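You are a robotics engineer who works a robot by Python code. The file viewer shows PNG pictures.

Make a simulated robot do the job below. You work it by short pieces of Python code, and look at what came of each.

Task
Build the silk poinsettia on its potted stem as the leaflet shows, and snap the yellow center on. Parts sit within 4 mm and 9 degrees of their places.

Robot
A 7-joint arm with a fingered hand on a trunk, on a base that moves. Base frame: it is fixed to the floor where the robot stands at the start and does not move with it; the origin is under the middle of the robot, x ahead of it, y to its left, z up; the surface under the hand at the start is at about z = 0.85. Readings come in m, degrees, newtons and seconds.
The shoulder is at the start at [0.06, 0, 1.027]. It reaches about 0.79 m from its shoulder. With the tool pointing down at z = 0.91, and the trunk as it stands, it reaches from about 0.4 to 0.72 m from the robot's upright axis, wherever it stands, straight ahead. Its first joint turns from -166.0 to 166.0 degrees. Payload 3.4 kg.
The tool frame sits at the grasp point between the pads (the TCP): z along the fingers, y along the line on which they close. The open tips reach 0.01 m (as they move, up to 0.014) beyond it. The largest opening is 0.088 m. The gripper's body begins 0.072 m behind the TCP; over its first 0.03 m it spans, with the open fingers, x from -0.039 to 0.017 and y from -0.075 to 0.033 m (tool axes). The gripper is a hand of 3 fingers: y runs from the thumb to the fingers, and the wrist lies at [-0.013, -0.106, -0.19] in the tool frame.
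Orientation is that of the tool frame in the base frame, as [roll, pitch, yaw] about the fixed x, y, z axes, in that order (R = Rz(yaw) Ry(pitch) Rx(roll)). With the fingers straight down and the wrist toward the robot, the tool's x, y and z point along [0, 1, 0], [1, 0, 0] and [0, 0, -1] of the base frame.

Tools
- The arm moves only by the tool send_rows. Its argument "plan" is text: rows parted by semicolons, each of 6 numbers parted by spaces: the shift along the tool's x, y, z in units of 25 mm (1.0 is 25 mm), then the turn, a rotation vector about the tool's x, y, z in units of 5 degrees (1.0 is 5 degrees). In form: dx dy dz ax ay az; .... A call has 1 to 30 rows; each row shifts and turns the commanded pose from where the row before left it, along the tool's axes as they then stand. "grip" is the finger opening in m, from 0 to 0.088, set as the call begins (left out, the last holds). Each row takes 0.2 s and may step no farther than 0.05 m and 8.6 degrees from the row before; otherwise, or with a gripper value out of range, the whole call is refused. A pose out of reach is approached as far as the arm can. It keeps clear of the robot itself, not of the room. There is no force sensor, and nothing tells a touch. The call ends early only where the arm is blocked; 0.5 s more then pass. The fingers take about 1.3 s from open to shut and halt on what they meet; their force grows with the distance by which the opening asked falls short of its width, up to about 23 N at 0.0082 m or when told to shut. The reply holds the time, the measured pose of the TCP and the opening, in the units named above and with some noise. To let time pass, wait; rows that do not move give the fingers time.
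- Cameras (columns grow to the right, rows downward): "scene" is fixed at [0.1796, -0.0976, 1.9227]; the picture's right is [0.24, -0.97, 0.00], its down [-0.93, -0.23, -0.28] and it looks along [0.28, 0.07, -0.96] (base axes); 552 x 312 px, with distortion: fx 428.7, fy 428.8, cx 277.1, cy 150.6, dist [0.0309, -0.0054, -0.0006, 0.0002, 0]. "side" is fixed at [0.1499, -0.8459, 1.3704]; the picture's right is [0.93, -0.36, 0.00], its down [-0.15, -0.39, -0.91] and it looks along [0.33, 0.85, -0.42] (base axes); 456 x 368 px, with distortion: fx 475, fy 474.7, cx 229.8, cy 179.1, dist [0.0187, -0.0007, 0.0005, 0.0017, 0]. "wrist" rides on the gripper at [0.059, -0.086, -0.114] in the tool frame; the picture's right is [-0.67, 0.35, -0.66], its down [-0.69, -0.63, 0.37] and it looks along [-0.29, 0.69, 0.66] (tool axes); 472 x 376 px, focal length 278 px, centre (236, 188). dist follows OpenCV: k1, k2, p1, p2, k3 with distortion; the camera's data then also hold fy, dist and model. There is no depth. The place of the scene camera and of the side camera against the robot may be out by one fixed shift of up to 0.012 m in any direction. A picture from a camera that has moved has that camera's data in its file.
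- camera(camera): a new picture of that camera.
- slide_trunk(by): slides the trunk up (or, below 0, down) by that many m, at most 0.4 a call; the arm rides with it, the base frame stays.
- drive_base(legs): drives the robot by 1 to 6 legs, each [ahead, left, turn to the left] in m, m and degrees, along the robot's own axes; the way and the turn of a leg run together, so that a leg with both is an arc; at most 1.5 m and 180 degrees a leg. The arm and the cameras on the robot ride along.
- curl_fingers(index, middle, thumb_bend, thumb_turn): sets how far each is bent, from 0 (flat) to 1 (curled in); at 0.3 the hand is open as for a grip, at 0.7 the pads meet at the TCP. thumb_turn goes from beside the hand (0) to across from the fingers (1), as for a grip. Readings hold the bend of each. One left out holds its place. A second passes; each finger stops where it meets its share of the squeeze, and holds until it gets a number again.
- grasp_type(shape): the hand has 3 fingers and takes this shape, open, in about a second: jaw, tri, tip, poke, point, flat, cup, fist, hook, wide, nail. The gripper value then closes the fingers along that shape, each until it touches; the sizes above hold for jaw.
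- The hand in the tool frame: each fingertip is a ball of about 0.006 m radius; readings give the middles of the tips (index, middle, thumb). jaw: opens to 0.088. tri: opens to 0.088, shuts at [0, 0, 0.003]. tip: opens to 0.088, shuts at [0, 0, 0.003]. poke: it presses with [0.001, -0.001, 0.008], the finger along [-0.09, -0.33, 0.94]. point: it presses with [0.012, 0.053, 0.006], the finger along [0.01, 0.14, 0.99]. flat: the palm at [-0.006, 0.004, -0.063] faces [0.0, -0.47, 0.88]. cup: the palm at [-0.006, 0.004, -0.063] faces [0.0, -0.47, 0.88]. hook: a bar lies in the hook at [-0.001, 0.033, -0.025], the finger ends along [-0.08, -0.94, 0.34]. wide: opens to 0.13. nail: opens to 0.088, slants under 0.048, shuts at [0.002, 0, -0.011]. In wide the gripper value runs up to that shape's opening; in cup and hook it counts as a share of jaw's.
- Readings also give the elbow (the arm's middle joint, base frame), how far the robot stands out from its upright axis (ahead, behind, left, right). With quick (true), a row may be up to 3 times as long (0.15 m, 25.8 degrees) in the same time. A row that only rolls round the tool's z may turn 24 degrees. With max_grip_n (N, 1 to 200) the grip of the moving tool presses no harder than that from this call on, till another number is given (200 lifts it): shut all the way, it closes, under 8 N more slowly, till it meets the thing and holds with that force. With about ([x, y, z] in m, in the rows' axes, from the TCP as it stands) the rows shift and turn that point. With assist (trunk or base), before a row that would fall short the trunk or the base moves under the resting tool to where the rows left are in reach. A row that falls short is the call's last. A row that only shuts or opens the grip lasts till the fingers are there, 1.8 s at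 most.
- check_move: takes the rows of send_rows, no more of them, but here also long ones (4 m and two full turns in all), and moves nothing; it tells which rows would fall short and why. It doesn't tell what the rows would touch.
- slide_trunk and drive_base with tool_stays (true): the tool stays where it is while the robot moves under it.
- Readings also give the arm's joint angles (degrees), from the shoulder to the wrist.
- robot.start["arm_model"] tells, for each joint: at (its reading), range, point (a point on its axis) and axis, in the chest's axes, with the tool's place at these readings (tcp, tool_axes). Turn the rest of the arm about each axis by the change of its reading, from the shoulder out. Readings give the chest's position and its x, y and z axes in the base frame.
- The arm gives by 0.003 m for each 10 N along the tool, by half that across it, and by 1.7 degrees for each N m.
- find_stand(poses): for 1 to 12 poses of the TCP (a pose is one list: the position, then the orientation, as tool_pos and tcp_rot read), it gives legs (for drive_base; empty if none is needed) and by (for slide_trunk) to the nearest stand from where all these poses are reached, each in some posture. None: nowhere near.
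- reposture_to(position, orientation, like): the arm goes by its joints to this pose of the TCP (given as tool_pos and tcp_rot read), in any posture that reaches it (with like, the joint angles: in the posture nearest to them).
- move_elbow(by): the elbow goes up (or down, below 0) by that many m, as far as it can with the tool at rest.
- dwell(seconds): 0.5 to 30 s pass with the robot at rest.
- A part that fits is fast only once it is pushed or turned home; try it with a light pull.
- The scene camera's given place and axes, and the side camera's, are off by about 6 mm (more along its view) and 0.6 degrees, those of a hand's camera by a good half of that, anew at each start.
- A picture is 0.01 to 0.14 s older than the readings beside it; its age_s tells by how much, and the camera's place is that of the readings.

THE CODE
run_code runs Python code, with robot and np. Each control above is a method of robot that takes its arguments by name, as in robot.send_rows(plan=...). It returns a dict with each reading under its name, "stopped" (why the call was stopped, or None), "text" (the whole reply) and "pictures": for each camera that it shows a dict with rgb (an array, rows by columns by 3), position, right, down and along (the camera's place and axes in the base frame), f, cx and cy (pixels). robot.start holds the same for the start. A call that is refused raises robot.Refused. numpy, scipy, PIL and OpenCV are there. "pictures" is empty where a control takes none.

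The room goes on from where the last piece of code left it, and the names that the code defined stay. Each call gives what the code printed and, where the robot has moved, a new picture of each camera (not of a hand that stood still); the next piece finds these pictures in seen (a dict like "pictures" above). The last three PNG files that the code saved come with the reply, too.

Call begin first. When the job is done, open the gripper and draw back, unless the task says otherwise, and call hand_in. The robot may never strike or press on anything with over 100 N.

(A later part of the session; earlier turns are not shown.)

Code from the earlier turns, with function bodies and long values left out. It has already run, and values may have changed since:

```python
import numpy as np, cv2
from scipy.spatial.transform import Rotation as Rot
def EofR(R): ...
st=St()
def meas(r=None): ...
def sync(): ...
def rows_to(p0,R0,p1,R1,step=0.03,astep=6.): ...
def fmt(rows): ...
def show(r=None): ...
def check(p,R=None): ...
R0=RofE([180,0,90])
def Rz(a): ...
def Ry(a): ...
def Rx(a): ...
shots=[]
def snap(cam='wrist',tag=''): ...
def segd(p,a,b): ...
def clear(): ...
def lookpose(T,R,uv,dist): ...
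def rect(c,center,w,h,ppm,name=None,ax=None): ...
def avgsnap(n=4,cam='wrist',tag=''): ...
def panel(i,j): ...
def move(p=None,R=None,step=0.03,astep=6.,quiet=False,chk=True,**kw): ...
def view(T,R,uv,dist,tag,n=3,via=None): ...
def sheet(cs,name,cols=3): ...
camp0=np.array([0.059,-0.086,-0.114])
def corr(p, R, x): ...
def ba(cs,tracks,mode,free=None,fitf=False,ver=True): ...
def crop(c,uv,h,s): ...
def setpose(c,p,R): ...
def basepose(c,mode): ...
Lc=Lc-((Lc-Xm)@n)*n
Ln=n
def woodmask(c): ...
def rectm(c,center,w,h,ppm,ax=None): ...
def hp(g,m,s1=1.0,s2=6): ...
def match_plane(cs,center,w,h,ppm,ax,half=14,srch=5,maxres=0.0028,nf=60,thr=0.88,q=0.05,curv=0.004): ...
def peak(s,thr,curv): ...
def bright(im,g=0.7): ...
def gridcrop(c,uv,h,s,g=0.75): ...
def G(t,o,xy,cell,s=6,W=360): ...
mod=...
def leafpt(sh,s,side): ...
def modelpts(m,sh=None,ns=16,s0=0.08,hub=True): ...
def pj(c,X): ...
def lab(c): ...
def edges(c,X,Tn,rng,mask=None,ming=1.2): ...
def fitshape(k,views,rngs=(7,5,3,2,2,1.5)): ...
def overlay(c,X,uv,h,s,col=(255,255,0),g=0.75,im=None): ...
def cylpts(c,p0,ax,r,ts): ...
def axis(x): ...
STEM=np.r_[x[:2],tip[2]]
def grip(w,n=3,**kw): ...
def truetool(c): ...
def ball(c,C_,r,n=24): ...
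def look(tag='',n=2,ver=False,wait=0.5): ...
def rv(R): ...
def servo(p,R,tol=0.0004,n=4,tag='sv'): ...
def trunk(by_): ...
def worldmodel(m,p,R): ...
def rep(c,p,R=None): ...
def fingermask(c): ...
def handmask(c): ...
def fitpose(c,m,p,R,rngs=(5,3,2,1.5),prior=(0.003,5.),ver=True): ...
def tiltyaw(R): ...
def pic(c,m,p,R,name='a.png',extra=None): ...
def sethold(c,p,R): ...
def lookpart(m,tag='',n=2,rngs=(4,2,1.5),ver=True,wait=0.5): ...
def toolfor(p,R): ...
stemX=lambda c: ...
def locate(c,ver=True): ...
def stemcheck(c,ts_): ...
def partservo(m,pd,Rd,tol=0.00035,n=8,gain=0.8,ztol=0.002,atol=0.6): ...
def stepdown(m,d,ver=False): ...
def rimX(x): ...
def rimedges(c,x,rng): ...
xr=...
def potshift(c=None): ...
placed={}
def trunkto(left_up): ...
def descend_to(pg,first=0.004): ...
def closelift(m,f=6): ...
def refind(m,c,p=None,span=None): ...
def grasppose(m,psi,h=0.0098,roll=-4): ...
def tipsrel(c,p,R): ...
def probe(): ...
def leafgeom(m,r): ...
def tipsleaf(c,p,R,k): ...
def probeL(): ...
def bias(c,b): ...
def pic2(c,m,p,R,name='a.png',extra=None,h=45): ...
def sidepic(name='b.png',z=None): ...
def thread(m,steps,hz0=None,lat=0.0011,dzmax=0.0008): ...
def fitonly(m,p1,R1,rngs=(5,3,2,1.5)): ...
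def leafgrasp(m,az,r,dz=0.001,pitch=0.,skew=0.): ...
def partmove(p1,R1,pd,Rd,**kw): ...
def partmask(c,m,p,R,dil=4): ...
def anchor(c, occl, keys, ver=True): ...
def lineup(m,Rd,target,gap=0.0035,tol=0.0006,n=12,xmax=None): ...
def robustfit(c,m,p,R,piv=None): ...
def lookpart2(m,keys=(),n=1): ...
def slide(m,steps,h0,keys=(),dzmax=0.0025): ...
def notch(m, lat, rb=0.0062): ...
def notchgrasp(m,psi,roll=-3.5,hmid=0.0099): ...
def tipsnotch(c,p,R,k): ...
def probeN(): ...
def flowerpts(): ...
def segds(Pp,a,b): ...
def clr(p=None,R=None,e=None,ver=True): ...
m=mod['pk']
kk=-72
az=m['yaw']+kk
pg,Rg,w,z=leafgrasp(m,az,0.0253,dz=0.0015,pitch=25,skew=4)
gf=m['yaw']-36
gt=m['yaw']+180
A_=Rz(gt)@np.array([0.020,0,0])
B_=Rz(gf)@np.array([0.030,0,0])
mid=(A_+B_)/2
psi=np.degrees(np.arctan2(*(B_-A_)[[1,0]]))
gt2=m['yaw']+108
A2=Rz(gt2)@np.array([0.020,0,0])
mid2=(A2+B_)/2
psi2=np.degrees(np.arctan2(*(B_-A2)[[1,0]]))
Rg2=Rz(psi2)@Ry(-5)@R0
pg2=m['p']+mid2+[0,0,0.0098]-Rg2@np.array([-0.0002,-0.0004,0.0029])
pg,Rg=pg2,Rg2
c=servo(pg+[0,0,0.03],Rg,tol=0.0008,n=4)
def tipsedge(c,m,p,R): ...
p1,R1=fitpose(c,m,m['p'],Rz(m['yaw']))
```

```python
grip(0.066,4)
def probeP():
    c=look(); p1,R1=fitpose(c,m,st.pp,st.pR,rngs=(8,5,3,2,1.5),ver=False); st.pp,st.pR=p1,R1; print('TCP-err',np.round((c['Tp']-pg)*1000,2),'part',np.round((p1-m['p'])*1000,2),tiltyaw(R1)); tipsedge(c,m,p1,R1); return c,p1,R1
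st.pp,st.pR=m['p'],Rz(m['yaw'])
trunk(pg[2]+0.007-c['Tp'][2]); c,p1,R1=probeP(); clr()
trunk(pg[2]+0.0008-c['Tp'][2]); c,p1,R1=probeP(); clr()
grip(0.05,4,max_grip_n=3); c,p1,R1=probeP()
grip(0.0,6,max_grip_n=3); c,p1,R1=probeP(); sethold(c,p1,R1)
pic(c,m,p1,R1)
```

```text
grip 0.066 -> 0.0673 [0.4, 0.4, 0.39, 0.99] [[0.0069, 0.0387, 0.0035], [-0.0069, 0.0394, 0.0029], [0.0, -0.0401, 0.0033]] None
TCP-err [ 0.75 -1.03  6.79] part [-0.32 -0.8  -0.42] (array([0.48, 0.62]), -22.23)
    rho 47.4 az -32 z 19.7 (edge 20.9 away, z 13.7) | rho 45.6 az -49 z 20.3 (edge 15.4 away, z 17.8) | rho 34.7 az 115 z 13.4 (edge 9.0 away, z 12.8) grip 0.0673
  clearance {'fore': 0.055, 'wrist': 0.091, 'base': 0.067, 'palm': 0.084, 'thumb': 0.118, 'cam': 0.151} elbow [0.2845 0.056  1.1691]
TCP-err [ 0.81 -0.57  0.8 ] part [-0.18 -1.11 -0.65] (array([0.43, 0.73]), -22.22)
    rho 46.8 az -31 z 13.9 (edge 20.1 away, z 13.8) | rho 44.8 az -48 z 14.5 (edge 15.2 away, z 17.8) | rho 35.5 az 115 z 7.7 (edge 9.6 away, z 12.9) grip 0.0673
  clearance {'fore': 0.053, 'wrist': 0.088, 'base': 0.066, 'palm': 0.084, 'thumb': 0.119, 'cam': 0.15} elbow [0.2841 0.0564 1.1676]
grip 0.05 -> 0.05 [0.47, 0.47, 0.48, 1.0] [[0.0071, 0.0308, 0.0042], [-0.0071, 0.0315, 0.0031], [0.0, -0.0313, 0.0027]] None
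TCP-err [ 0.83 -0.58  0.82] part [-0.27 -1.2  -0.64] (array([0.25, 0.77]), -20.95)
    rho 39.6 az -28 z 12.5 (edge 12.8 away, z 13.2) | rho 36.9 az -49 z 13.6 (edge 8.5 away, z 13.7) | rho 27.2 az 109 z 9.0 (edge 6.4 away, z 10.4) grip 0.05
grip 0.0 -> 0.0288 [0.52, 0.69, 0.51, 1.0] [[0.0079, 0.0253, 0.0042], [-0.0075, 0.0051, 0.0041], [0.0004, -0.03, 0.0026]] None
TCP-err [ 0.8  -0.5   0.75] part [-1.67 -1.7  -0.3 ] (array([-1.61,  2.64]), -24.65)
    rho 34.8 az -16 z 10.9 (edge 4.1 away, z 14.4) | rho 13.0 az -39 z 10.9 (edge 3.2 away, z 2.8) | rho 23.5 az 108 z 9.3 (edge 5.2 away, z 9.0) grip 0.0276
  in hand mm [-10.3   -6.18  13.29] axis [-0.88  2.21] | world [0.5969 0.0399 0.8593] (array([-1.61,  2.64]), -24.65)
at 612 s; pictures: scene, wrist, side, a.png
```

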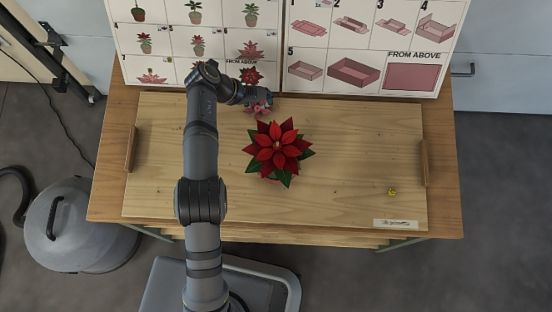

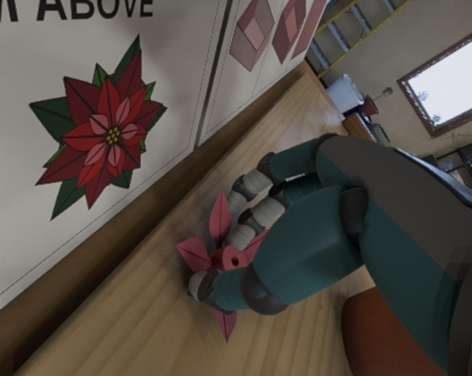

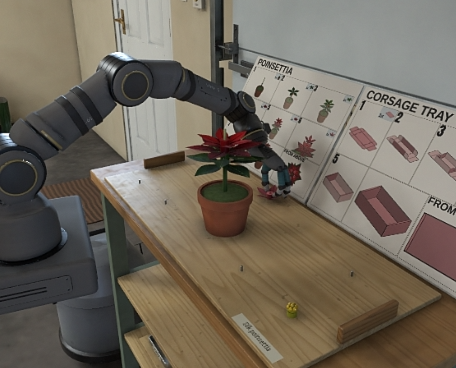

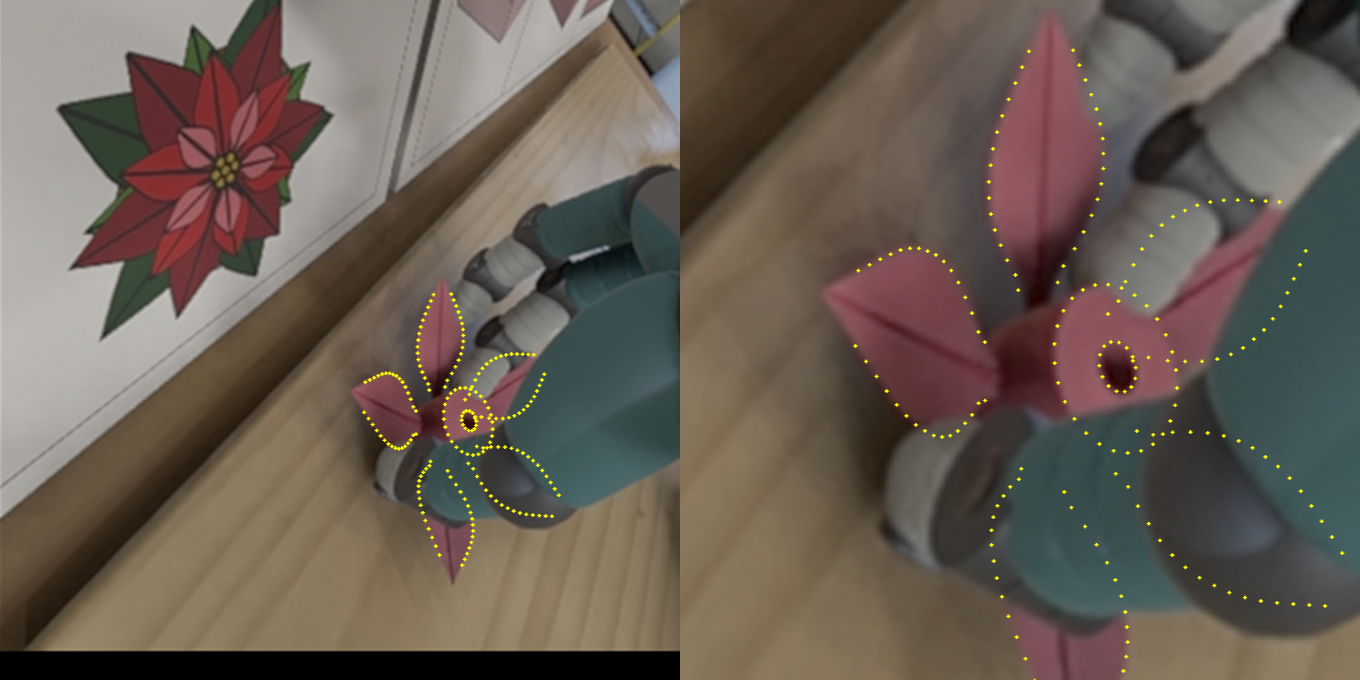

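```python
for d in [0.005,0.001,-0.001,0.001]:
    trunk(d); c,p1,R1=lookpart(m,ver=False,wait=3,rngs=(7,4,2,1.5)); tipsedge(c,m,p1,R1)
pic(c,m,p1,R1)
```

```text
in hand mm [-10.34  -6.19  13.36] axis [-1.    2.09] | world [0.5967 0.0392 0.8644] (array([-1.77,  2.76]), -24.65)
    rho 34.9 az -16 z 10.9 (edge 4.1 away, z 14.4) | rho 13.1 az -39 z 10.9 (edge 3.3 away, z 2.8) | rho 23.5 az 108 z 9.4 (edge 5.1 away, z 9.0) grip 0.0276
  in hand mm [-10.42  -6.14  13.44] axis [-0.86  2.14] | world [0.5965 0.0402 0.8652] (array([-1.55,  2.65]), -24.68)
    rho 34.9 az -16 z 11.1 (edge 4.0 away, z 14.4) | rho 13.0 az -38 z 11.0 (edge 3.3 away, z 2.7) | rho 23.6 az 108 z 9.5 (edge 5.2 away, z 9.0) grip 0.0276
  in hand mm [-10.4   -6.16  13.41] axis [-0.87  2.13] | world [0.596  0.0394 0.8644] (array([-1.62,  2.75]), -24.71)
    rho 34.9 az -16 z 11.0 (edge 4.1 away, z 14.4) | rho 13.0 az -38 z 11.0 (edge 3.3 away, z 2.7) | rho 23.6 az 108 z 9.5 (edge 5.2 away, z 9.0) grip 0.0276
  in hand mm [-10.39  -6.16  13.44] axis [-0.95  2.19] | world [0.5964 0.0393 0.865 ] (array([-1.68,  2.64]), -24.7)
    rho 34.9 az -16 z 11.1 (edge 4.1 away, z 14.4) | rho 13.0 az -38 z 11.0 (edge 3.3 away, z 2.7) | rho 23.6 az 108 z 9.5 (edge 5.2 away, z 9.0) grip 0.0276
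at 627 s; pictures: scene, wrist, side, a.png
```

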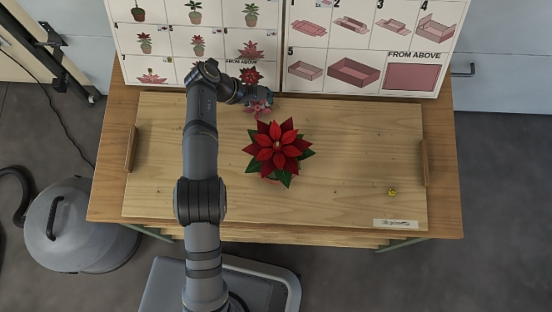

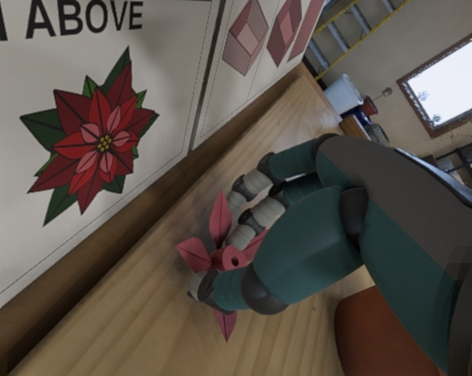

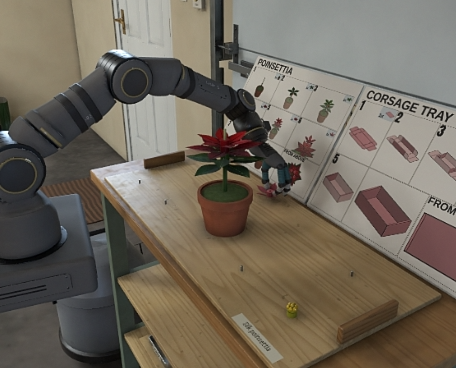

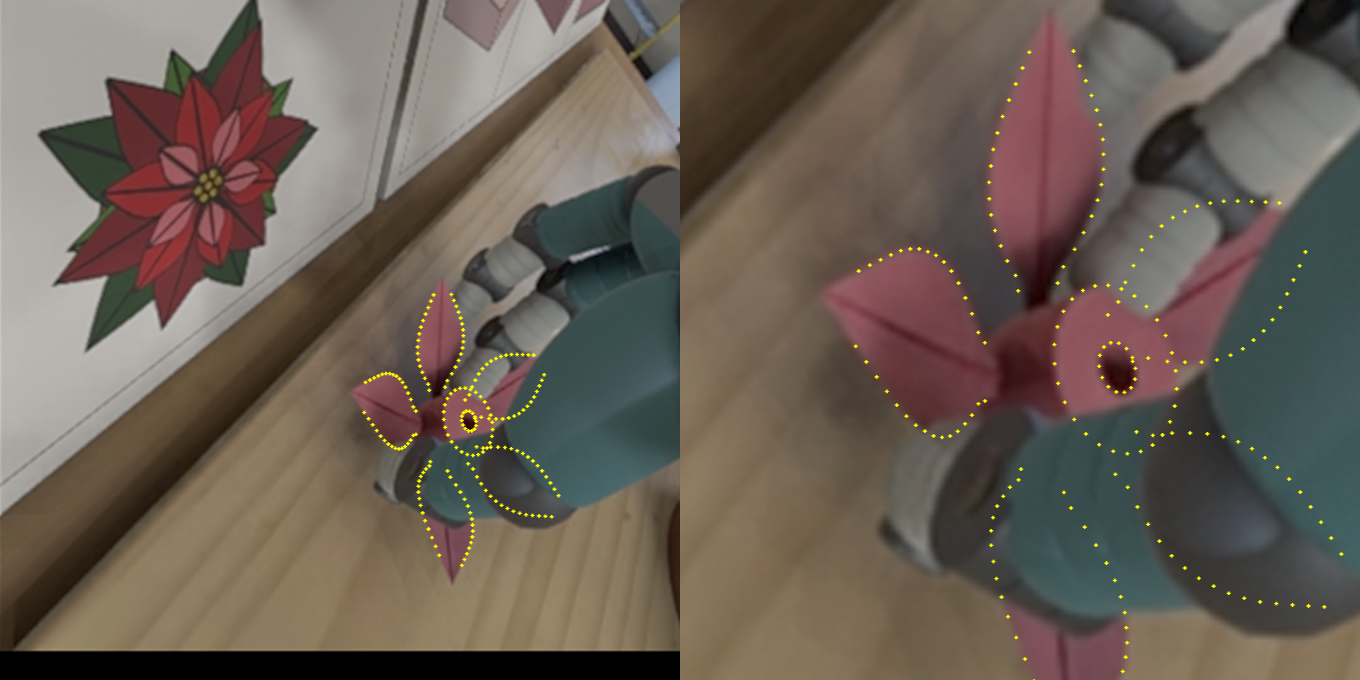

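```python
trunk(0.014); c,p1,R1=lookpart(m,ver=False,rngs=(7,4,2,1.5))
partmove(p1,R1,np.array([0.545,0.15,0.882]),Rz(-10),step=0.012,astep=3); c,p1,R1=lookpart(m,ver=False,rngs=(7,4,2,1.5)); tipsedge(c,m,p1,R1); clr()
assert abs(st.hp[2]-0.0134)<0.0015
Rd=Rz(54.1)
partmove(p1,R1,np.array([0.53,0.17,0.885]),Rd,step=0.012,astep=4); c,p1,R1=lookpart(m,ver=True,rngs=(7,4,2,1.5)); tipsedge(c,m,p1,R1); clr()
pic(c,m,p1,R1)
```

```text
in hand mm [-10.56  -6.29  13.65] axis [-1.08  2.56] | world [0.5965 0.0397 0.8795] (array([-1.66,  2.24]), -24.99)
err mm [ 7.   2.  -7.3] deg [-0.11 -0.14 -0.19] pos [0.5575, 0.1527, 0.8949] rot [177.5, 1.1, 32.4] grip 0.0273 stopped None q [-23.2, 45.8, 9.7, 76.0, -51.2, 68.3, 111.4]
  in hand mm [-10.62  -6.04  13.76] axis [-0.99  2.11] | world [0.5453 0.1508 0.8803] (array([-0.14,  0.38]), -10.09)
    rho 34.9 az -15 z 11.3 (edge 3.8 away, z 14.5) | rho 13.0 az -37 z 11.3 (edge 3.3 away, z 2.7) | rho 23.8 az 108 z 9.8 (edge 5.2 away, z 9.0) grip 0.0273
  clearance {'fore': 0.131, 'wrist': 0.164, 'base': 0.12, 'palm': 0.105, 'thumb': 0.155, 'cam': 0.203} elbow [0.254  0.0865 1.2101]
err mm [ 6.8  2.2 -4.6] deg [ 0.3  -0.22  0.02] pos [0.5342, 0.1823, 0.9022] rot [177.8, 0.8, 96.8] grip 0.0274 stopped None q [-8.4, 26.9, 17.6, 107.3, -67.0, 19.2, 74.0]
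loc n [119, 3] dx [-0.74  0.25 -1.17 -0.06  0.   -0.03] med 0.56 sd [0.18 0.25 0.15 0.06 0.04 0.03]
  fit n 70 med px 0.11 dx [ 0.28 -0.65 -0.64  1.28 -0.13 -0.85] sd [0.25 0.19 0.29 0.44 0.2  0.22]
  in hand mm [-11.07  -5.81  14.42] axis [-2.24  1.82] | world [0.5298 0.1702 0.8884] (array([-0.31, -1.55]), 53.53)
    rho 35.1 az -13 z 11.4 (edge 3.1 away, z 14.9) | rho 12.9 az -33 z 11.8 (edge 3.1 away, z 2.8) | rho 24.3 az 107 z 10.3 (edge 5.3 away, z 9.2) grip 0.0274
  clearance {'fore': 0.088, 'wrist': 0.08, 'base': 0.087, 'palm': 0.101, 'thumb': 0.133, 'cam': 0.165} elbow [0.2037 0.0308 1.2738]
at 636 s; pictures: scene, wrist, side, a.png
```

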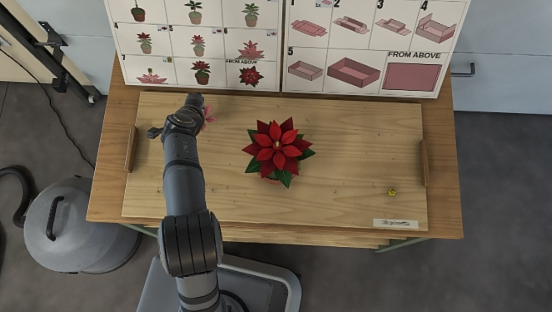

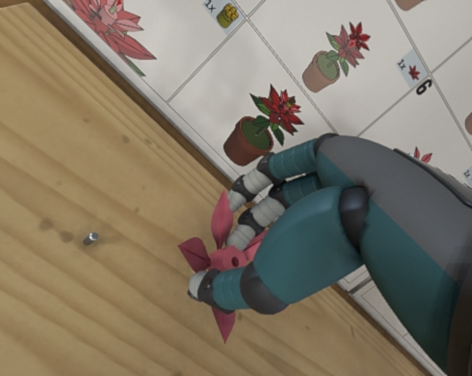

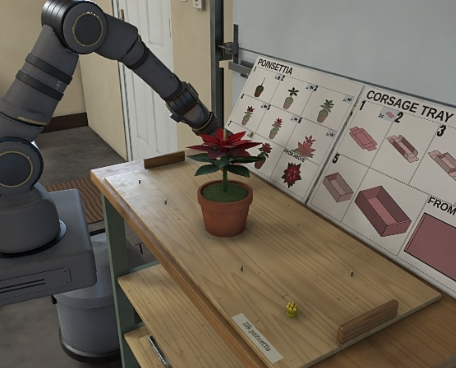

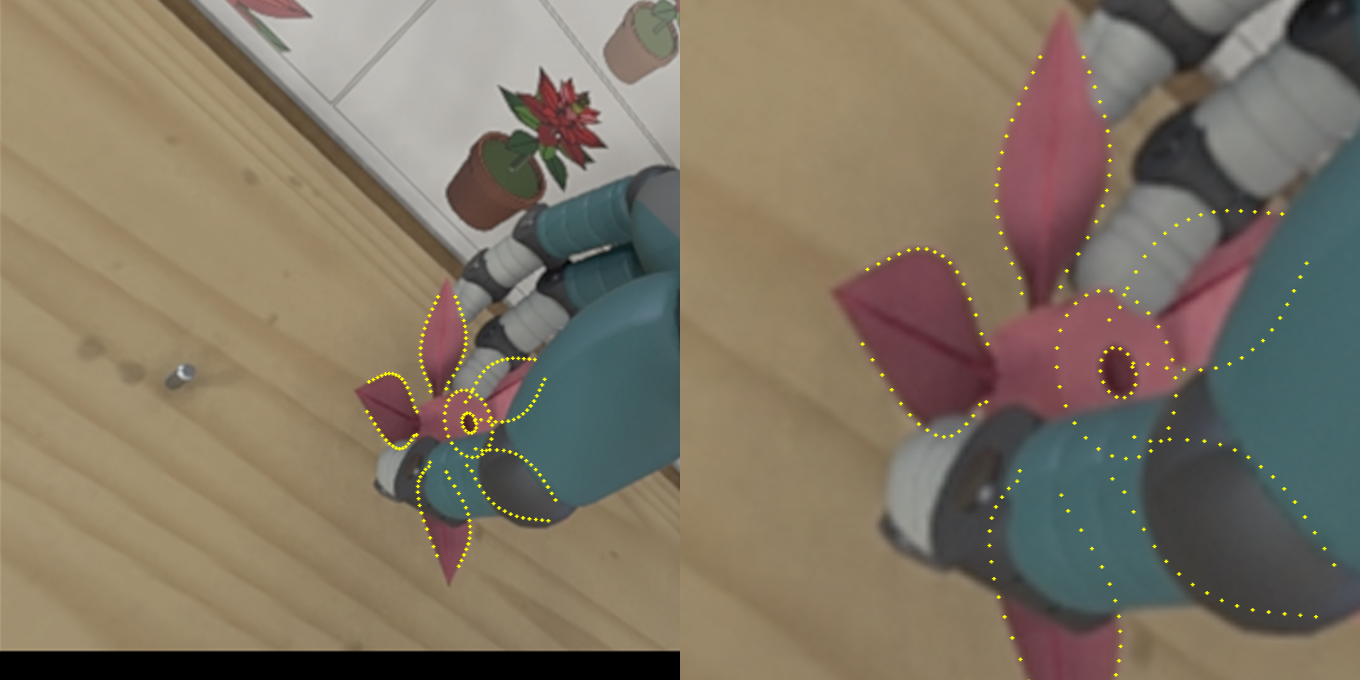

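```python
trunk(-(p1[2]-0.8596-0.003)); c,p1,R1=lookpart(m,ver=False,rngs=(7,4,2,1.5))
trunk(-(p1[2]-0.8596)-0.0003); c,p1,R1=lookpart(m,ver=False,rngs=(7,4,2,1.5))
grip(0.062,6); c,p1,R1=fitonly(m,p1,R1,(7,4,2,1.5)); tipsedge(c,m,p1,R1)
trunk(0.035); c,p1,R1=fitonly(m,p1,R1,(7,4,2,1.5)); pic(c,m,p1,R1)
```

```text
in hand mm [-10.64  -6.02  13.88] axis [-2.63  1.54] | world [0.5294 0.1708 0.8627] (array([-0.5 , -1.94]), 53.81)
  in hand mm [-10.71  -6.24  13.95] axis [-1.67  2.29] | world [0.5292 0.1704 0.8596] (array([ 0.11, -0.89]), 53.84)
grip 0.062 -> 0.0611 [0.42, 0.42, 0.43, 0.99] [[0.0072, 0.0368, 0.0036], [-0.0076, 0.037, 0.0032], [0.0008, -0.038, 0.0026]] None
  part [0.5303 0.1704 0.8588] (array([-0.93,  0.81]), 51.68)
    rho 45.5 az -22 z 11.8 (edge 14.1 away, z 17.8) | rho 42.1 az -40 z 12.2 (edge 16.1 away, z 13.0) | rho 35.0 az 116 z 10.9 (edge 9.1 away, z 12.9) grip 0.0611
  part [0.5297 0.1708 0.859 ] (array([-0.58,  0.65]), 51.5)
at 643 s; pictures: scene, wrist, side, a.png
```

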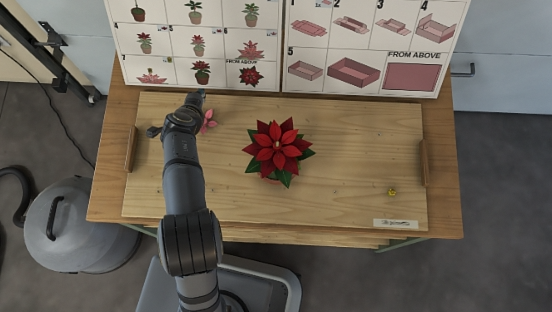

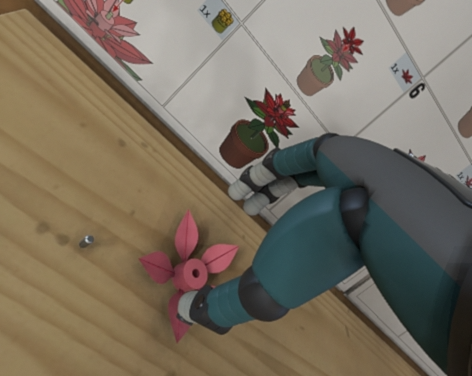

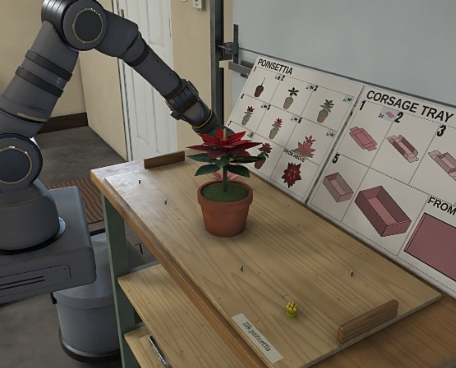

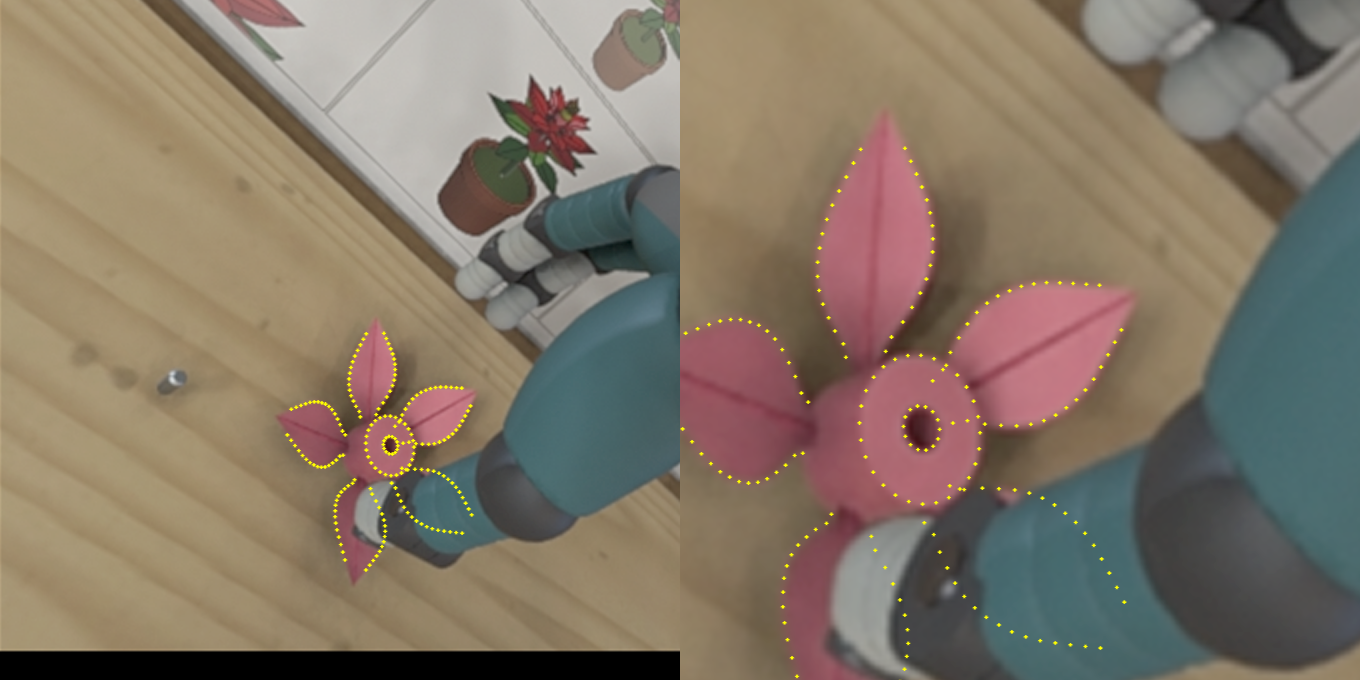

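```python
m['p']=np.r_[0.5295,0.171,0.8596]; m['yaw']=51.5; kk=-144
pg,Rg,w,z=leafgrasp(m,m['yaw']+kk,0.0253,dz=0.0015,pitch=25,skew=0)
move(st.p+[0,0,0.03],quiet=True); trunkto(0.07)
st.last=robot.grasp_type(shape='nail'); grip(0.028,5,max_grip_n=200)
c=look(); move(st.p+(pg+[0,0,0.06]-c['Tp']),Rg); clr()
c=look(ver=True); p1,R1=fitpose(c,m,m['p'],Rz(m['yaw']),rngs=(5,3,2,1.5)); print(p1,tiltyaw(R1))
c=servo(pg+[0,0,0.028],Rg,tol=0.0007,n=5); clr()
p1,R1=fitpose(c,m,m['p'],Rz(m['yaw']),rngs=(5,3,2,1.5)); print(p1,tiltyaw(R1)); tipsleaf(c,p1,R1,kk); pic(c,m,p1,R1)
```

```text
grip 0.028 -> 0.0279 [0.69, 0.93, 0.5, 1.0] [[0.0006, 0.0205, -0.011], [-0.0066, -0.0025, -0.0388], [0.0011, -0.0206, -0.0113]] None
err mm [ 6.6  3.3 -4.7] deg [ 0.2  -0.1  -0.16] pos [0.5286, 0.1411, 0.9226] rot [179.9, 24.8, 87.3] grip 0.0279 stopped None q [-15.2, 29.5, 18.5, 98.4, -66.6, 51.7, 67.7]
  clearance {'fore': 0.134, 'wrist': 0.136, 'base': 0.104, 'palm': 0.108, 'thumb': 0.119, 'cam': 0.177} elbow [0.209  0.0498 1.2581]
loc n [144, 48] dx [ 0.44  0.01 -0.65 -0.04 -0.07 -0.06] med 0.41 sd [0.08 0.11 0.04 0.03 0.02 0.01]
  fit n 231 med px 0.13 dx [-0.39  0.25  0.1  -0.09 -0.21 -0.15] sd [0.12 0.11 0.2  0.15 0.11 0.06]
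[0.5292 0.1712 0.8597] (array([-0.21,  0.09]), 51.35)
 servo err mm [ -0.88  -0.65 -31.74] deg [-0.18  0.19  0.27]
 servo err mm [ 0.29 -0.15  0.98] deg [-0.02  0.19 -0.17]
 servo err mm [ 0.17  0.06 -0.68] deg [-0.03  0.19 -0.17]
  clearance {'fore': 0.123, 'wrist': 0.128, 'base': 0.101, 'palm': 0.11, 'thumb': 0.131, 'cam': 0.179} elbow [0.2185 0.0582 1.2494]
  fit n 224 med px 0.13 dx [-0.3   0.12  0.04 -0.13 -0.2  -0.13] sd [0.13 0.11 0.15 0.12 0.09 0.06]
[0.5292 0.1711 0.8596] (array([-0.2 ,  0.13]), 51.37)
   tips in leaf frame (r,side,z) index [25.2 20.8 41.8] thumb [ 24.8 -20.3  41.8] grip 0.0279
at 653 s; pictures: scene, wrist, side, a.png
```

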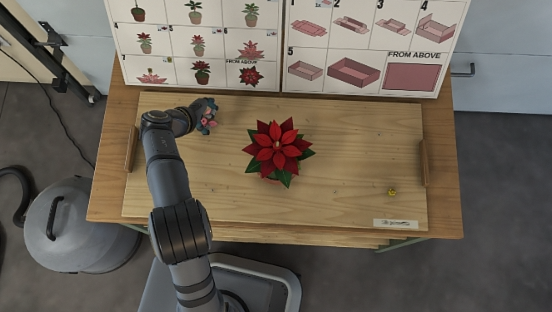

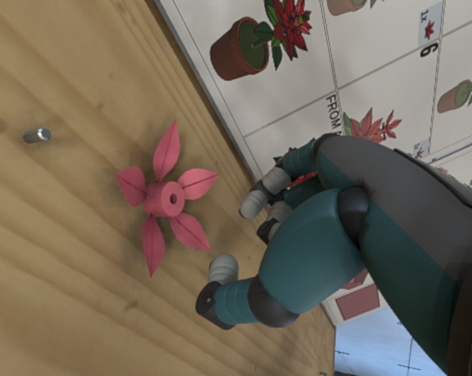

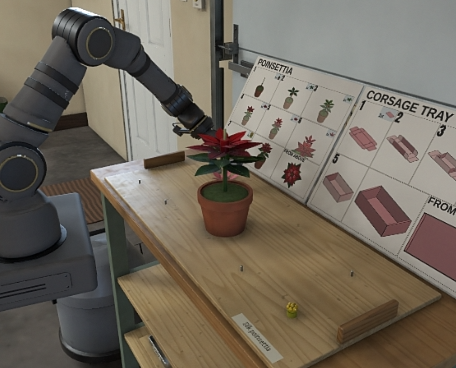

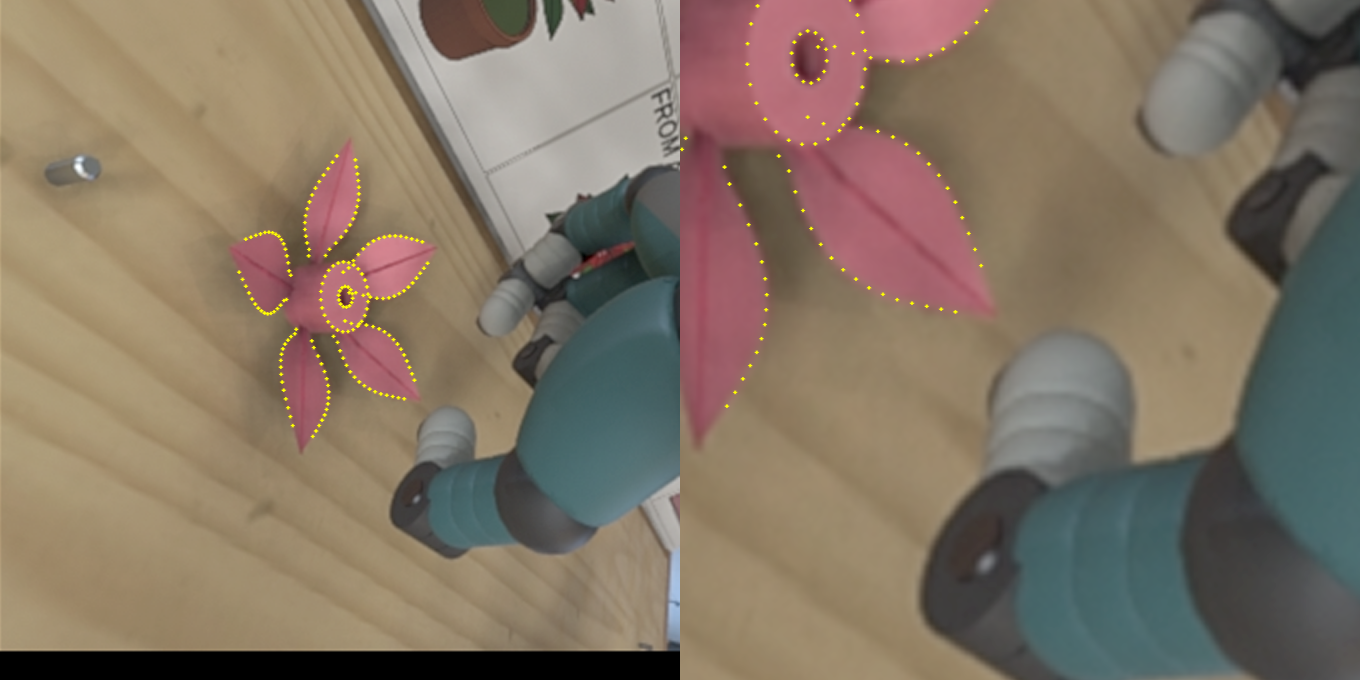

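```python
m['p']=np.r_[0.5293,0.1711,0.8596]; m['yaw']=51.37
trunk(pg[2]+0.007-c['Tp'][2]); c,p1,R1=probeL()
trunk(pg[2]+0.0012-c['Tp'][2]); c,p1,R1=probeL()
grip(0.0,6,max_grip_n=5); c=look(); p1,R1=robustfit(c,m,p1,R1); sethold(c,p1,R1); tipsleaf(c,p1,R1,kk)
for d in [0.006,0.001,-0.001,0.001]:
    trunk(d); st.last=robot.dwell(seconds=2); c,p1,R1,_=lookpart2(m); tipsleaf(c,p1,R1,kk)
pic(c,m,p1,R1)
```

```text
TCP-err [ 0.   -0.37  7.13] cmd 11.8 part [ 0.25 -0.14 -0.04] (array([-0.19,  0.25]), 51.26) handrot [-0.01 -0.13  0.09]
   tips in leaf frame (r,side,z) index [25.3 20.6 20.2] thumb [ 25.  -20.5  20.3] grip 0.0279
TCP-err [ 0.05 -0.59  1.54] cmd 5.9 part [ 0.05 -0.09  0.14] (array([-0.16,  0.34]), 51.33) handrot [ 0.02 -0.13  0.12]
   tips in leaf frame (r,side,z) index [25.6 20.8 14.4] thumb [ 25.2 -20.3  14.5] grip 0.0279
grip 0.0 -> 0.0093 [0.74, 0.99, 0.5, 1.0] [[0.0031, 0.0083, -0.0112], [-0.0065, -0.0031, -0.047], [0.0023, -0.0138, -0.0109]] None
  in hand mm [27.47  1.73 -9.45] axis [-27.79  -1.24] | world [0.5313 0.1691 0.8616] (array([-1.53, -3.97]), 50.0)
   tips in leaf frame (r,side,z) index [20.3  7.4 13.2] thumb [ 21.7 -14.7  13.8] grip 0.0093
vs tip [  81.19  214.83 -212.03] anchor [0. 0.] (array([ 0.91, -2.91]), 48.24) in hand [28.31  1.14 -9.58] TCP [528.5 139.9 870.5]
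   tips in leaf frame (r,side,z) index [21.9  9.  12.7] thumb [ 23.2 -13.9  13. ] grip 0.0086
vs tip [  81.72  215.1  -211.95] anchor [0. 0.] (array([ 0.89, -2.88]), 48.46) in hand [28.06  1.82 -8.95] TCP [528.4 140.7 871. ]
   tips in leaf frame (r,side,z) index [21.4  8.2 13.1] thumb [ 22.7 -14.7  13.4] grip 0.0086
vs tip [  81.16  215.44 -211.93] anchor [0. 0.] (array([ 1.22, -3.2 ]), 48.16) in hand [28.37  1.16 -9.57] TCP [528.5 140.5 870.6]
   tips in leaf frame (r,side,z) index [21.8  9.  12.9] thumb [ 23.3 -13.9  13.1] grip 0.0086
vs tip [  81.15  215.41 -211.27] anchor [0. 0.] (array([ 1.49, -3.1 ]), 47.75) in hand [28.45  1.01 -9.73] TCP [528.6 140.3 871.2]
   tips in leaf frame (r,side,z) index [21.9  9.2 12.8] thumb [ 23.5 -13.6  12.9] grip 0.0086
at 671 s; pictures: scene, wrist, side, a.png
```

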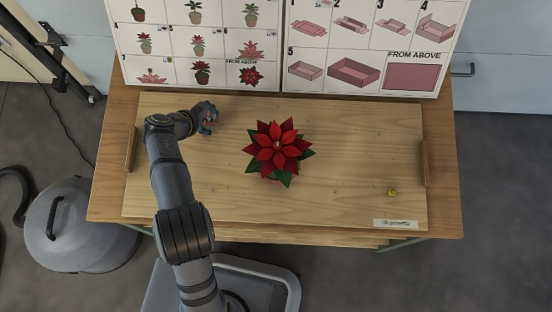

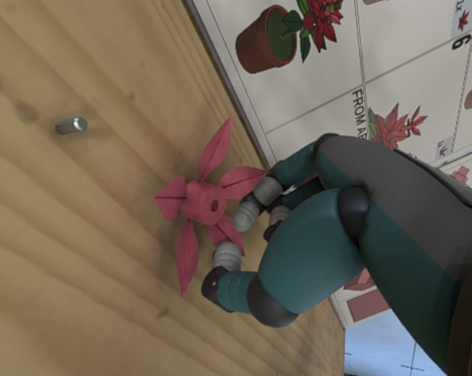

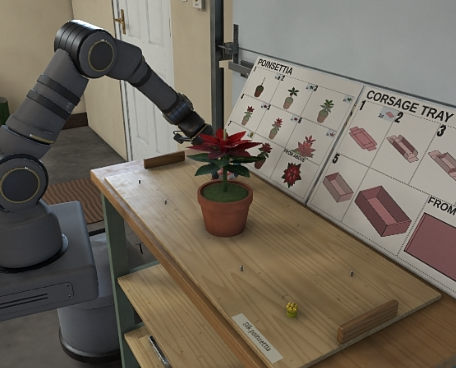

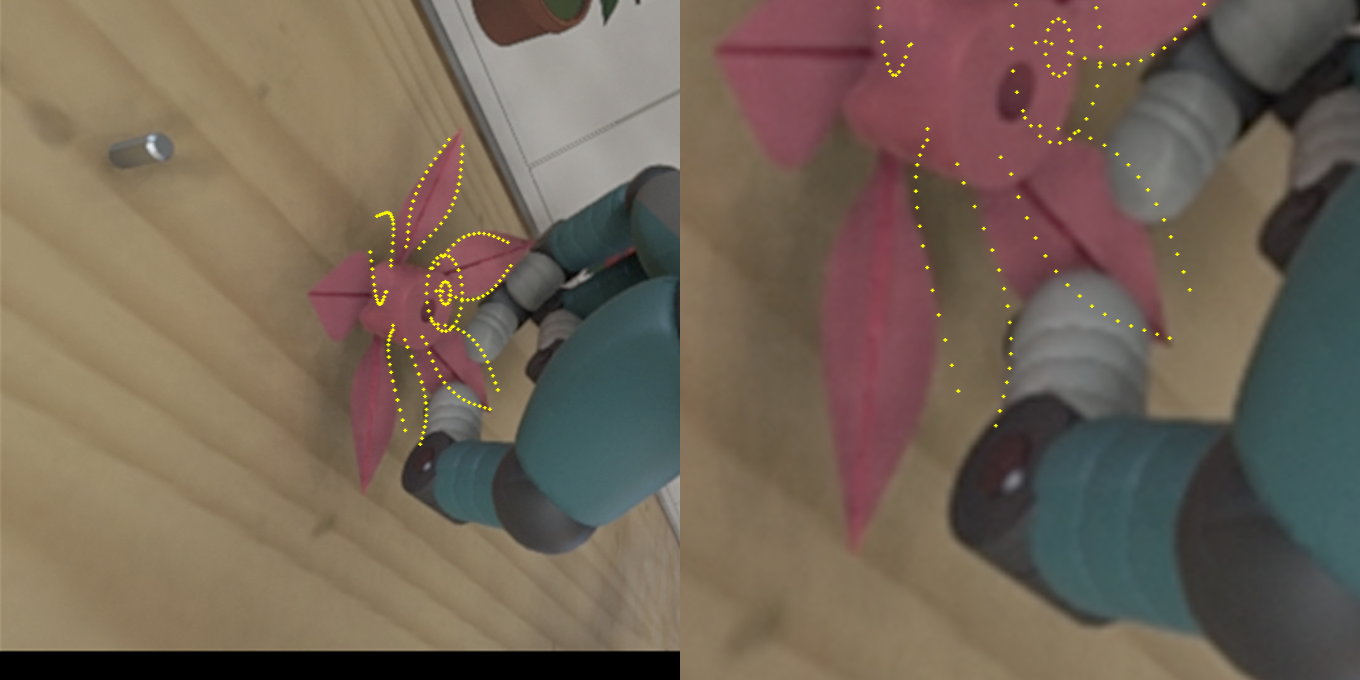

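```python
def pinkmask(c):
    L_=lab(c); return (L_[...,1]>17)&(L_[...,2]<L_[...,1]*0.55)
def globalfit(c,m,p,R,n=400,sp=0.003,sr=9,cm=pinkmask,top=8,seed=0):
    rng=np.random.default_rng(seed); M=cm(c); hm=handmask(c)>0
    win=cv2.dilate(partmask(c,m,p,R,0),np.ones((61,61),'u1'))>0; V=hm&win
    def score(p2,R2):
        k=partmask(c,m,p2,R2,0)>0; return (k&M&V).sum()/max(1,((k|M)&V).sum())
    C_=[(score(p,R),p,R)]
    for i in range(n):
        dR=Rot.from_rotvec(np.radians(rng.normal(0,sr,3))).as_matrix(); p2=p+rng.normal(0,sp,3); C_.append((score(p2,dR@R),p2,dR@R))
    C_.sort(key=lambda t:-t[0]); out=[]
    for s_,p2,R2 in C_[:top]:
        p3,R3=fitpose(c,m,p2,R2,rngs=(8,5,3,2,1.5),ver=False,prior=(0.01,20)); out.append((score(p3,R3),p3,R3))
    out.sort(key=lambda t:-t[0]); print('IoU',[round(o[0],2) for o in out]); return out[0][1],out[0][2]
p1,R1=globalfit(c,m,p1-[0,0,0.003],R1); p1,R1=fitpose(c,m,p1,R1,rngs=(2,1.5)); sethold(c,p1,R1); tipsleaf(c,p1,R1,kk); pic(c,m,p1,R1)
for s_ in [x for x in shots if x['cam']=='wrist'][-5:]:
    pa,Ra=fitpose(s_,m,s_['Tp']+s_['TR']@st.hp,s_['TR']@st.hR,rngs=(8,5,3,2,1.5),ver=False); print(np.round(pa*1000,1),tiltyaw(Ra),np.round(s_['TR'].T@(pa-s_['Tp'])*1000,2)); tipsleaf(s_,pa,Ra,kk)
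```

```text
IoU [np.float64(0.86), np.float64(0.86), np.float64(0.86), np.float64(0.86), np.float64(0.86), np.float64(0.86), np.float64(0.86), np.float64(0.86)]
  fit n 166 med px 0.13 dx [-0.  0.  0.  0.  0.  0.] sd [0.14 0.12 0.13 0.09 0.12 0.08]
  in hand mm [ 30.63  -3.16 -10.3 ] axis [-30.61 -12.93] | world [0.5267 0.1725 0.8676] (array([-13.41,  -7.5 ]), 59.1)
   tips in leaf frame (r,side,z) index [25.2 12.2 12.1] thumb [22.3 -9.7 18. ] grip 0.0086
[525.5 173.2 862.4] (array([-16.33,  -9.47]), 61.58) [ 30.67  -4.22 -11.83]
   tips in leaf frame (r,side,z) index [25.3 12.1 11.5] thumb [22.4 -8.9 17.8] grip 0.0086
[526.6 172.2 866.9] (array([-13.43,  -7.54]), 59.12) [ 30.64  -3.19 -10.36]
   tips in leaf frame (r,side,z) index [25.2 12.2 12. ] thumb [22.3 -9.7 18. ] grip 0.0086
[526.5 173.  867.5] (array([-13.47,  -7.54]), 59.14) [ 30.64  -3.18 -10.37]
   tips in leaf frame (r,side,z) index [25.3 12.2 12. ] thumb [22.3 -9.7 18. ] grip 0.0086
[526.6 172.7 867.1] (array([-13.41,  -7.53]), 59.11) [ 30.65  -3.21 -10.37]
   tips in leaf frame (r,side,z) index [25.3 12.2 12. ] thumb [22.3 -9.7 18. ] grip 0.0086
[526.7 172.5 867.6] (array([-13.41,  -7.5 ]), 59.1) [ 30.63  -3.16 -10.3 ]
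   tips in leaf frame (r,side,z) index [25.2 12.2 12.1] thumb [22.3 -9.7 18. ] grip 0.0086
at 671 s; pictures: a.png
```

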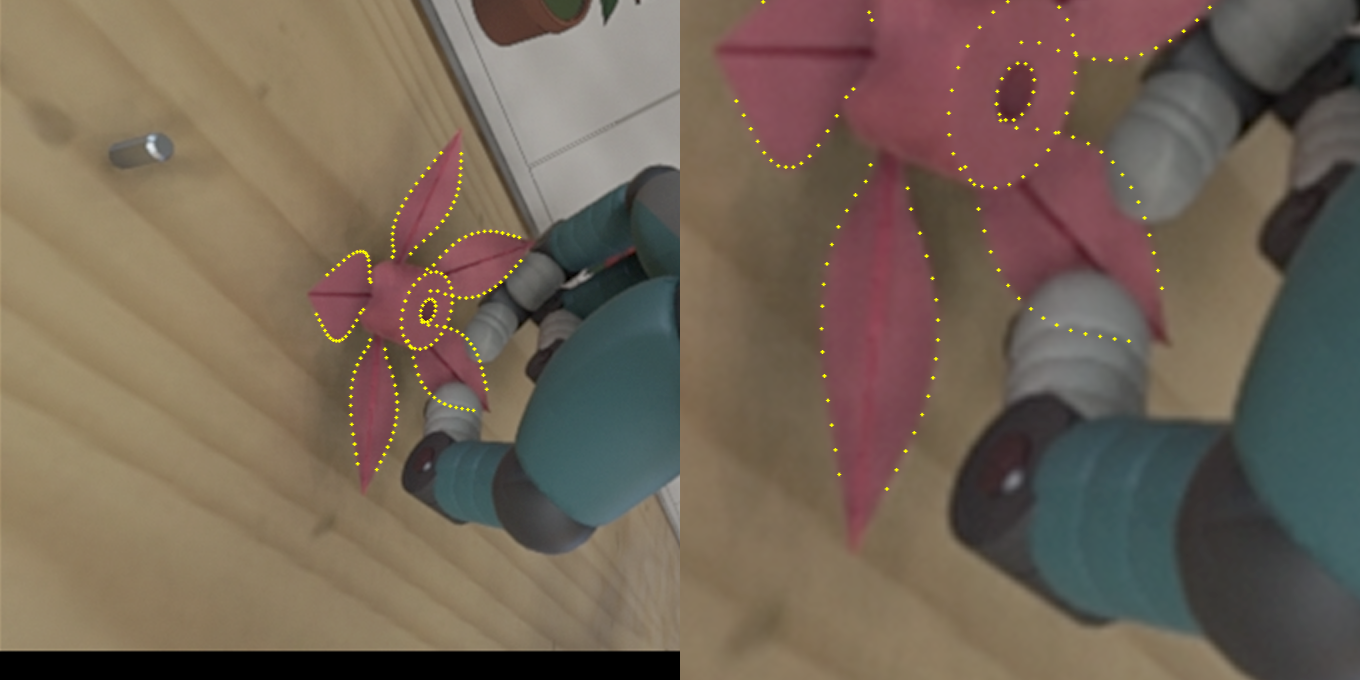

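```python
trunk(-0.0058); c,p1,R1=lookpart(m,ver=False,rngs=(7,4,2,1.5))
grip(0.028,5); c=look(); p1,R1=globalfit(c,m,m['p'],Rz(m['yaw']+4),sr=5); print(p1,tiltyaw(R1)); tipsleaf(c,p1,R1,kk)
trunk(0.025); c=look(); p1,R1=fitpose(c,m,p1,R1); print(p1,tiltyaw(R1)); pic(c,m,p1,R1)
```

```text
in hand mm [ 30.66  -3.28 -10.45] axis [-30.52 -12.97] | world [0.5267 0.1724 0.8619] (array([-13.44,  -7.39]), 59.08)
grip 0.028 -> 0.028 [0.69, 0.93, 0.5, 1.0] [[0.0017, 0.0198, -0.0113], [-0.0072, -0.0033, -0.04], [0.0019, -0.0213, -0.0102]] None
IoU [np.float64(0.86), np.float64(0.86), np.float64(0.86), np.float64(0.86), np.float64(0.86), np.float64(0.86), np.float64(0.86), np.float64(0.86)]
[0.5273 0.1718 0.8597] (array([-0.2 ,  0.33]), 51.37)
   tips in leaf frame (r,side,z) index [25.2 22.6 15.1] thumb [ 25.7 -18.5  14.1] grip 0.028
  fit n 224 med px 0.14 dx [-0.1   0.12 -0.04  0.21 -0.02  0.06] sd [0.12 0.1  0.14 0.12 0.09 0.06]
[0.5272 0.1719 0.8596] (array([-0.22,  0.13]), 51.42)
at 676 s; pictures: scene, wrist, side, a.png
```

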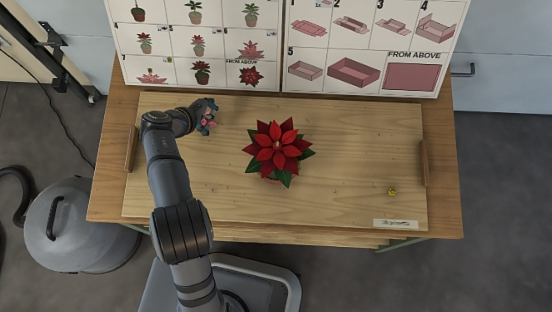

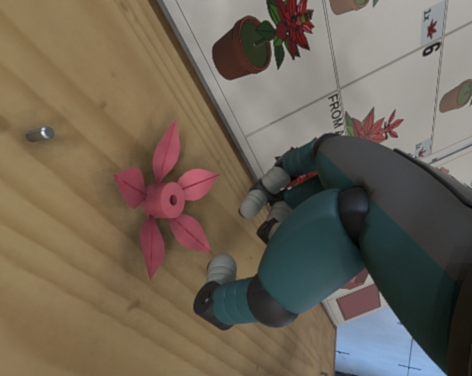

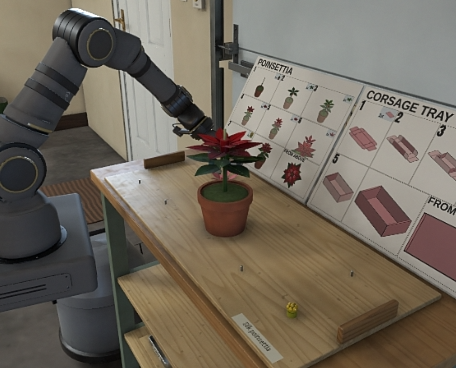

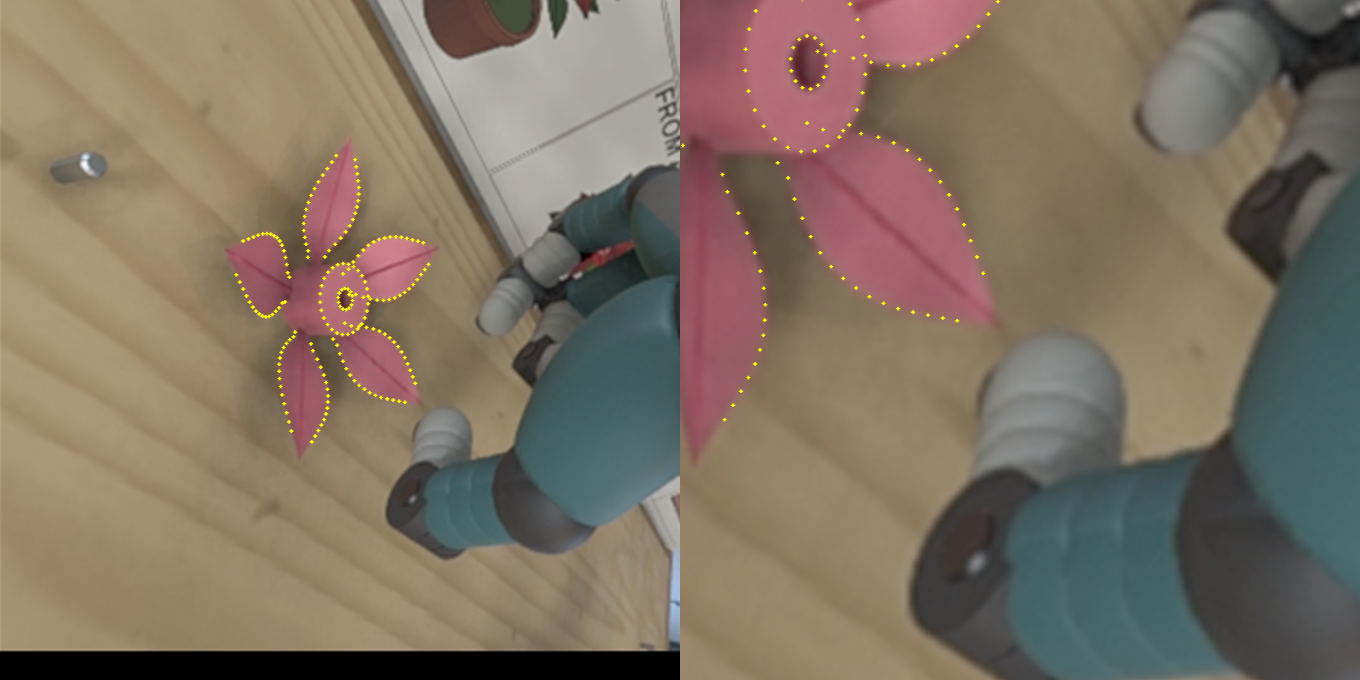

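```python
m['p']=np.r_[0.5273,0.1718,0.8596]; m['yaw']=51.4
def leafgrasp(m,az,r,dz=0.001,pitch=0.,skew=0.,roll=0.):
    w,z=leafgeom(m,r); pt=m['p']+Rz(az)@np.array([r,0,z])
    Rg=Rz(az)@Ry(-pitch)@Rx(roll)@Rz(90+skew)@R0
    return pt-Rg@np.array([0.002,0,-0.011+dz]),Rg,w,z
pg,Rg,w,z=leafgrasp(m,m['yaw']+kk,0.0248,dz=0.004,pitch=26,roll=3)
move(st.p+(pg+[0,0,0.025]-c['Tp']),Rg,quiet=True)
c=servo(pg+[0,0,0.023],Rg,tol=0.0006,n=5)
trunk(pg[2]+0.005-c['Tp'][2]); c,p1,R1=probeL()
trunk(pg[2]-c['Tp'][2]); c,p1,R1=probeL()
grip(0.019,4,max_grip_n=4); c,p1,R1=probeL()
```

```text
servo err mm [-0.22  0.45 -2.7 ] deg [-0.26  0.29  0.05]
 servo err mm [ 0.03 -0.12  0.23] deg [ 0.39 -0.07  0.03]
TCP-err [ 0.13 -0.18  5.08] cmd 9.5 part [ 0.22 -0.17 -0.09] (array([-0.2 ,  0.19]), 51.37) handrot [-0.38  0.08 -0.03]
   tips in leaf frame (r,side,z) index [22.7 19.6 21.3] thumb [ 24.  -21.4  18.5] grip 0.0281
TCP-err [ 0.11  0.48 -0.18] cmd 4.4 part [ 0.23 -0.24 -0.01] (array([-0.14,  0.34]), 51.36) handrot [-0.38  0.07 -0.04]
   tips in leaf frame (r,side,z) index [22.  19.5 15.9] thumb [ 23.3 -21.5  13.1] grip 0.0281
grip 0.019 -> 0.0197 [0.71, 0.93, 0.5, 1.0] [[0.0019, 0.0163, -0.0109], [-0.0079, -0.003, -0.0404], [0.0022, -0.016, -0.0115]] None
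TCP-err [ 0.01  0.51 -0.24] cmd 4.4 part [ 0.23 -0.24 -0.09] (array([-0.15,  0.35]), 51.38) handrot [-0.36  0.06 -0.03]
   tips in leaf frame (r,side,z) index [22.1 15.9 15.3] thumb [ 22.3 -16.4  14.3] grip 0.0198
at 683 s; pictures: scene, wrist, side
```

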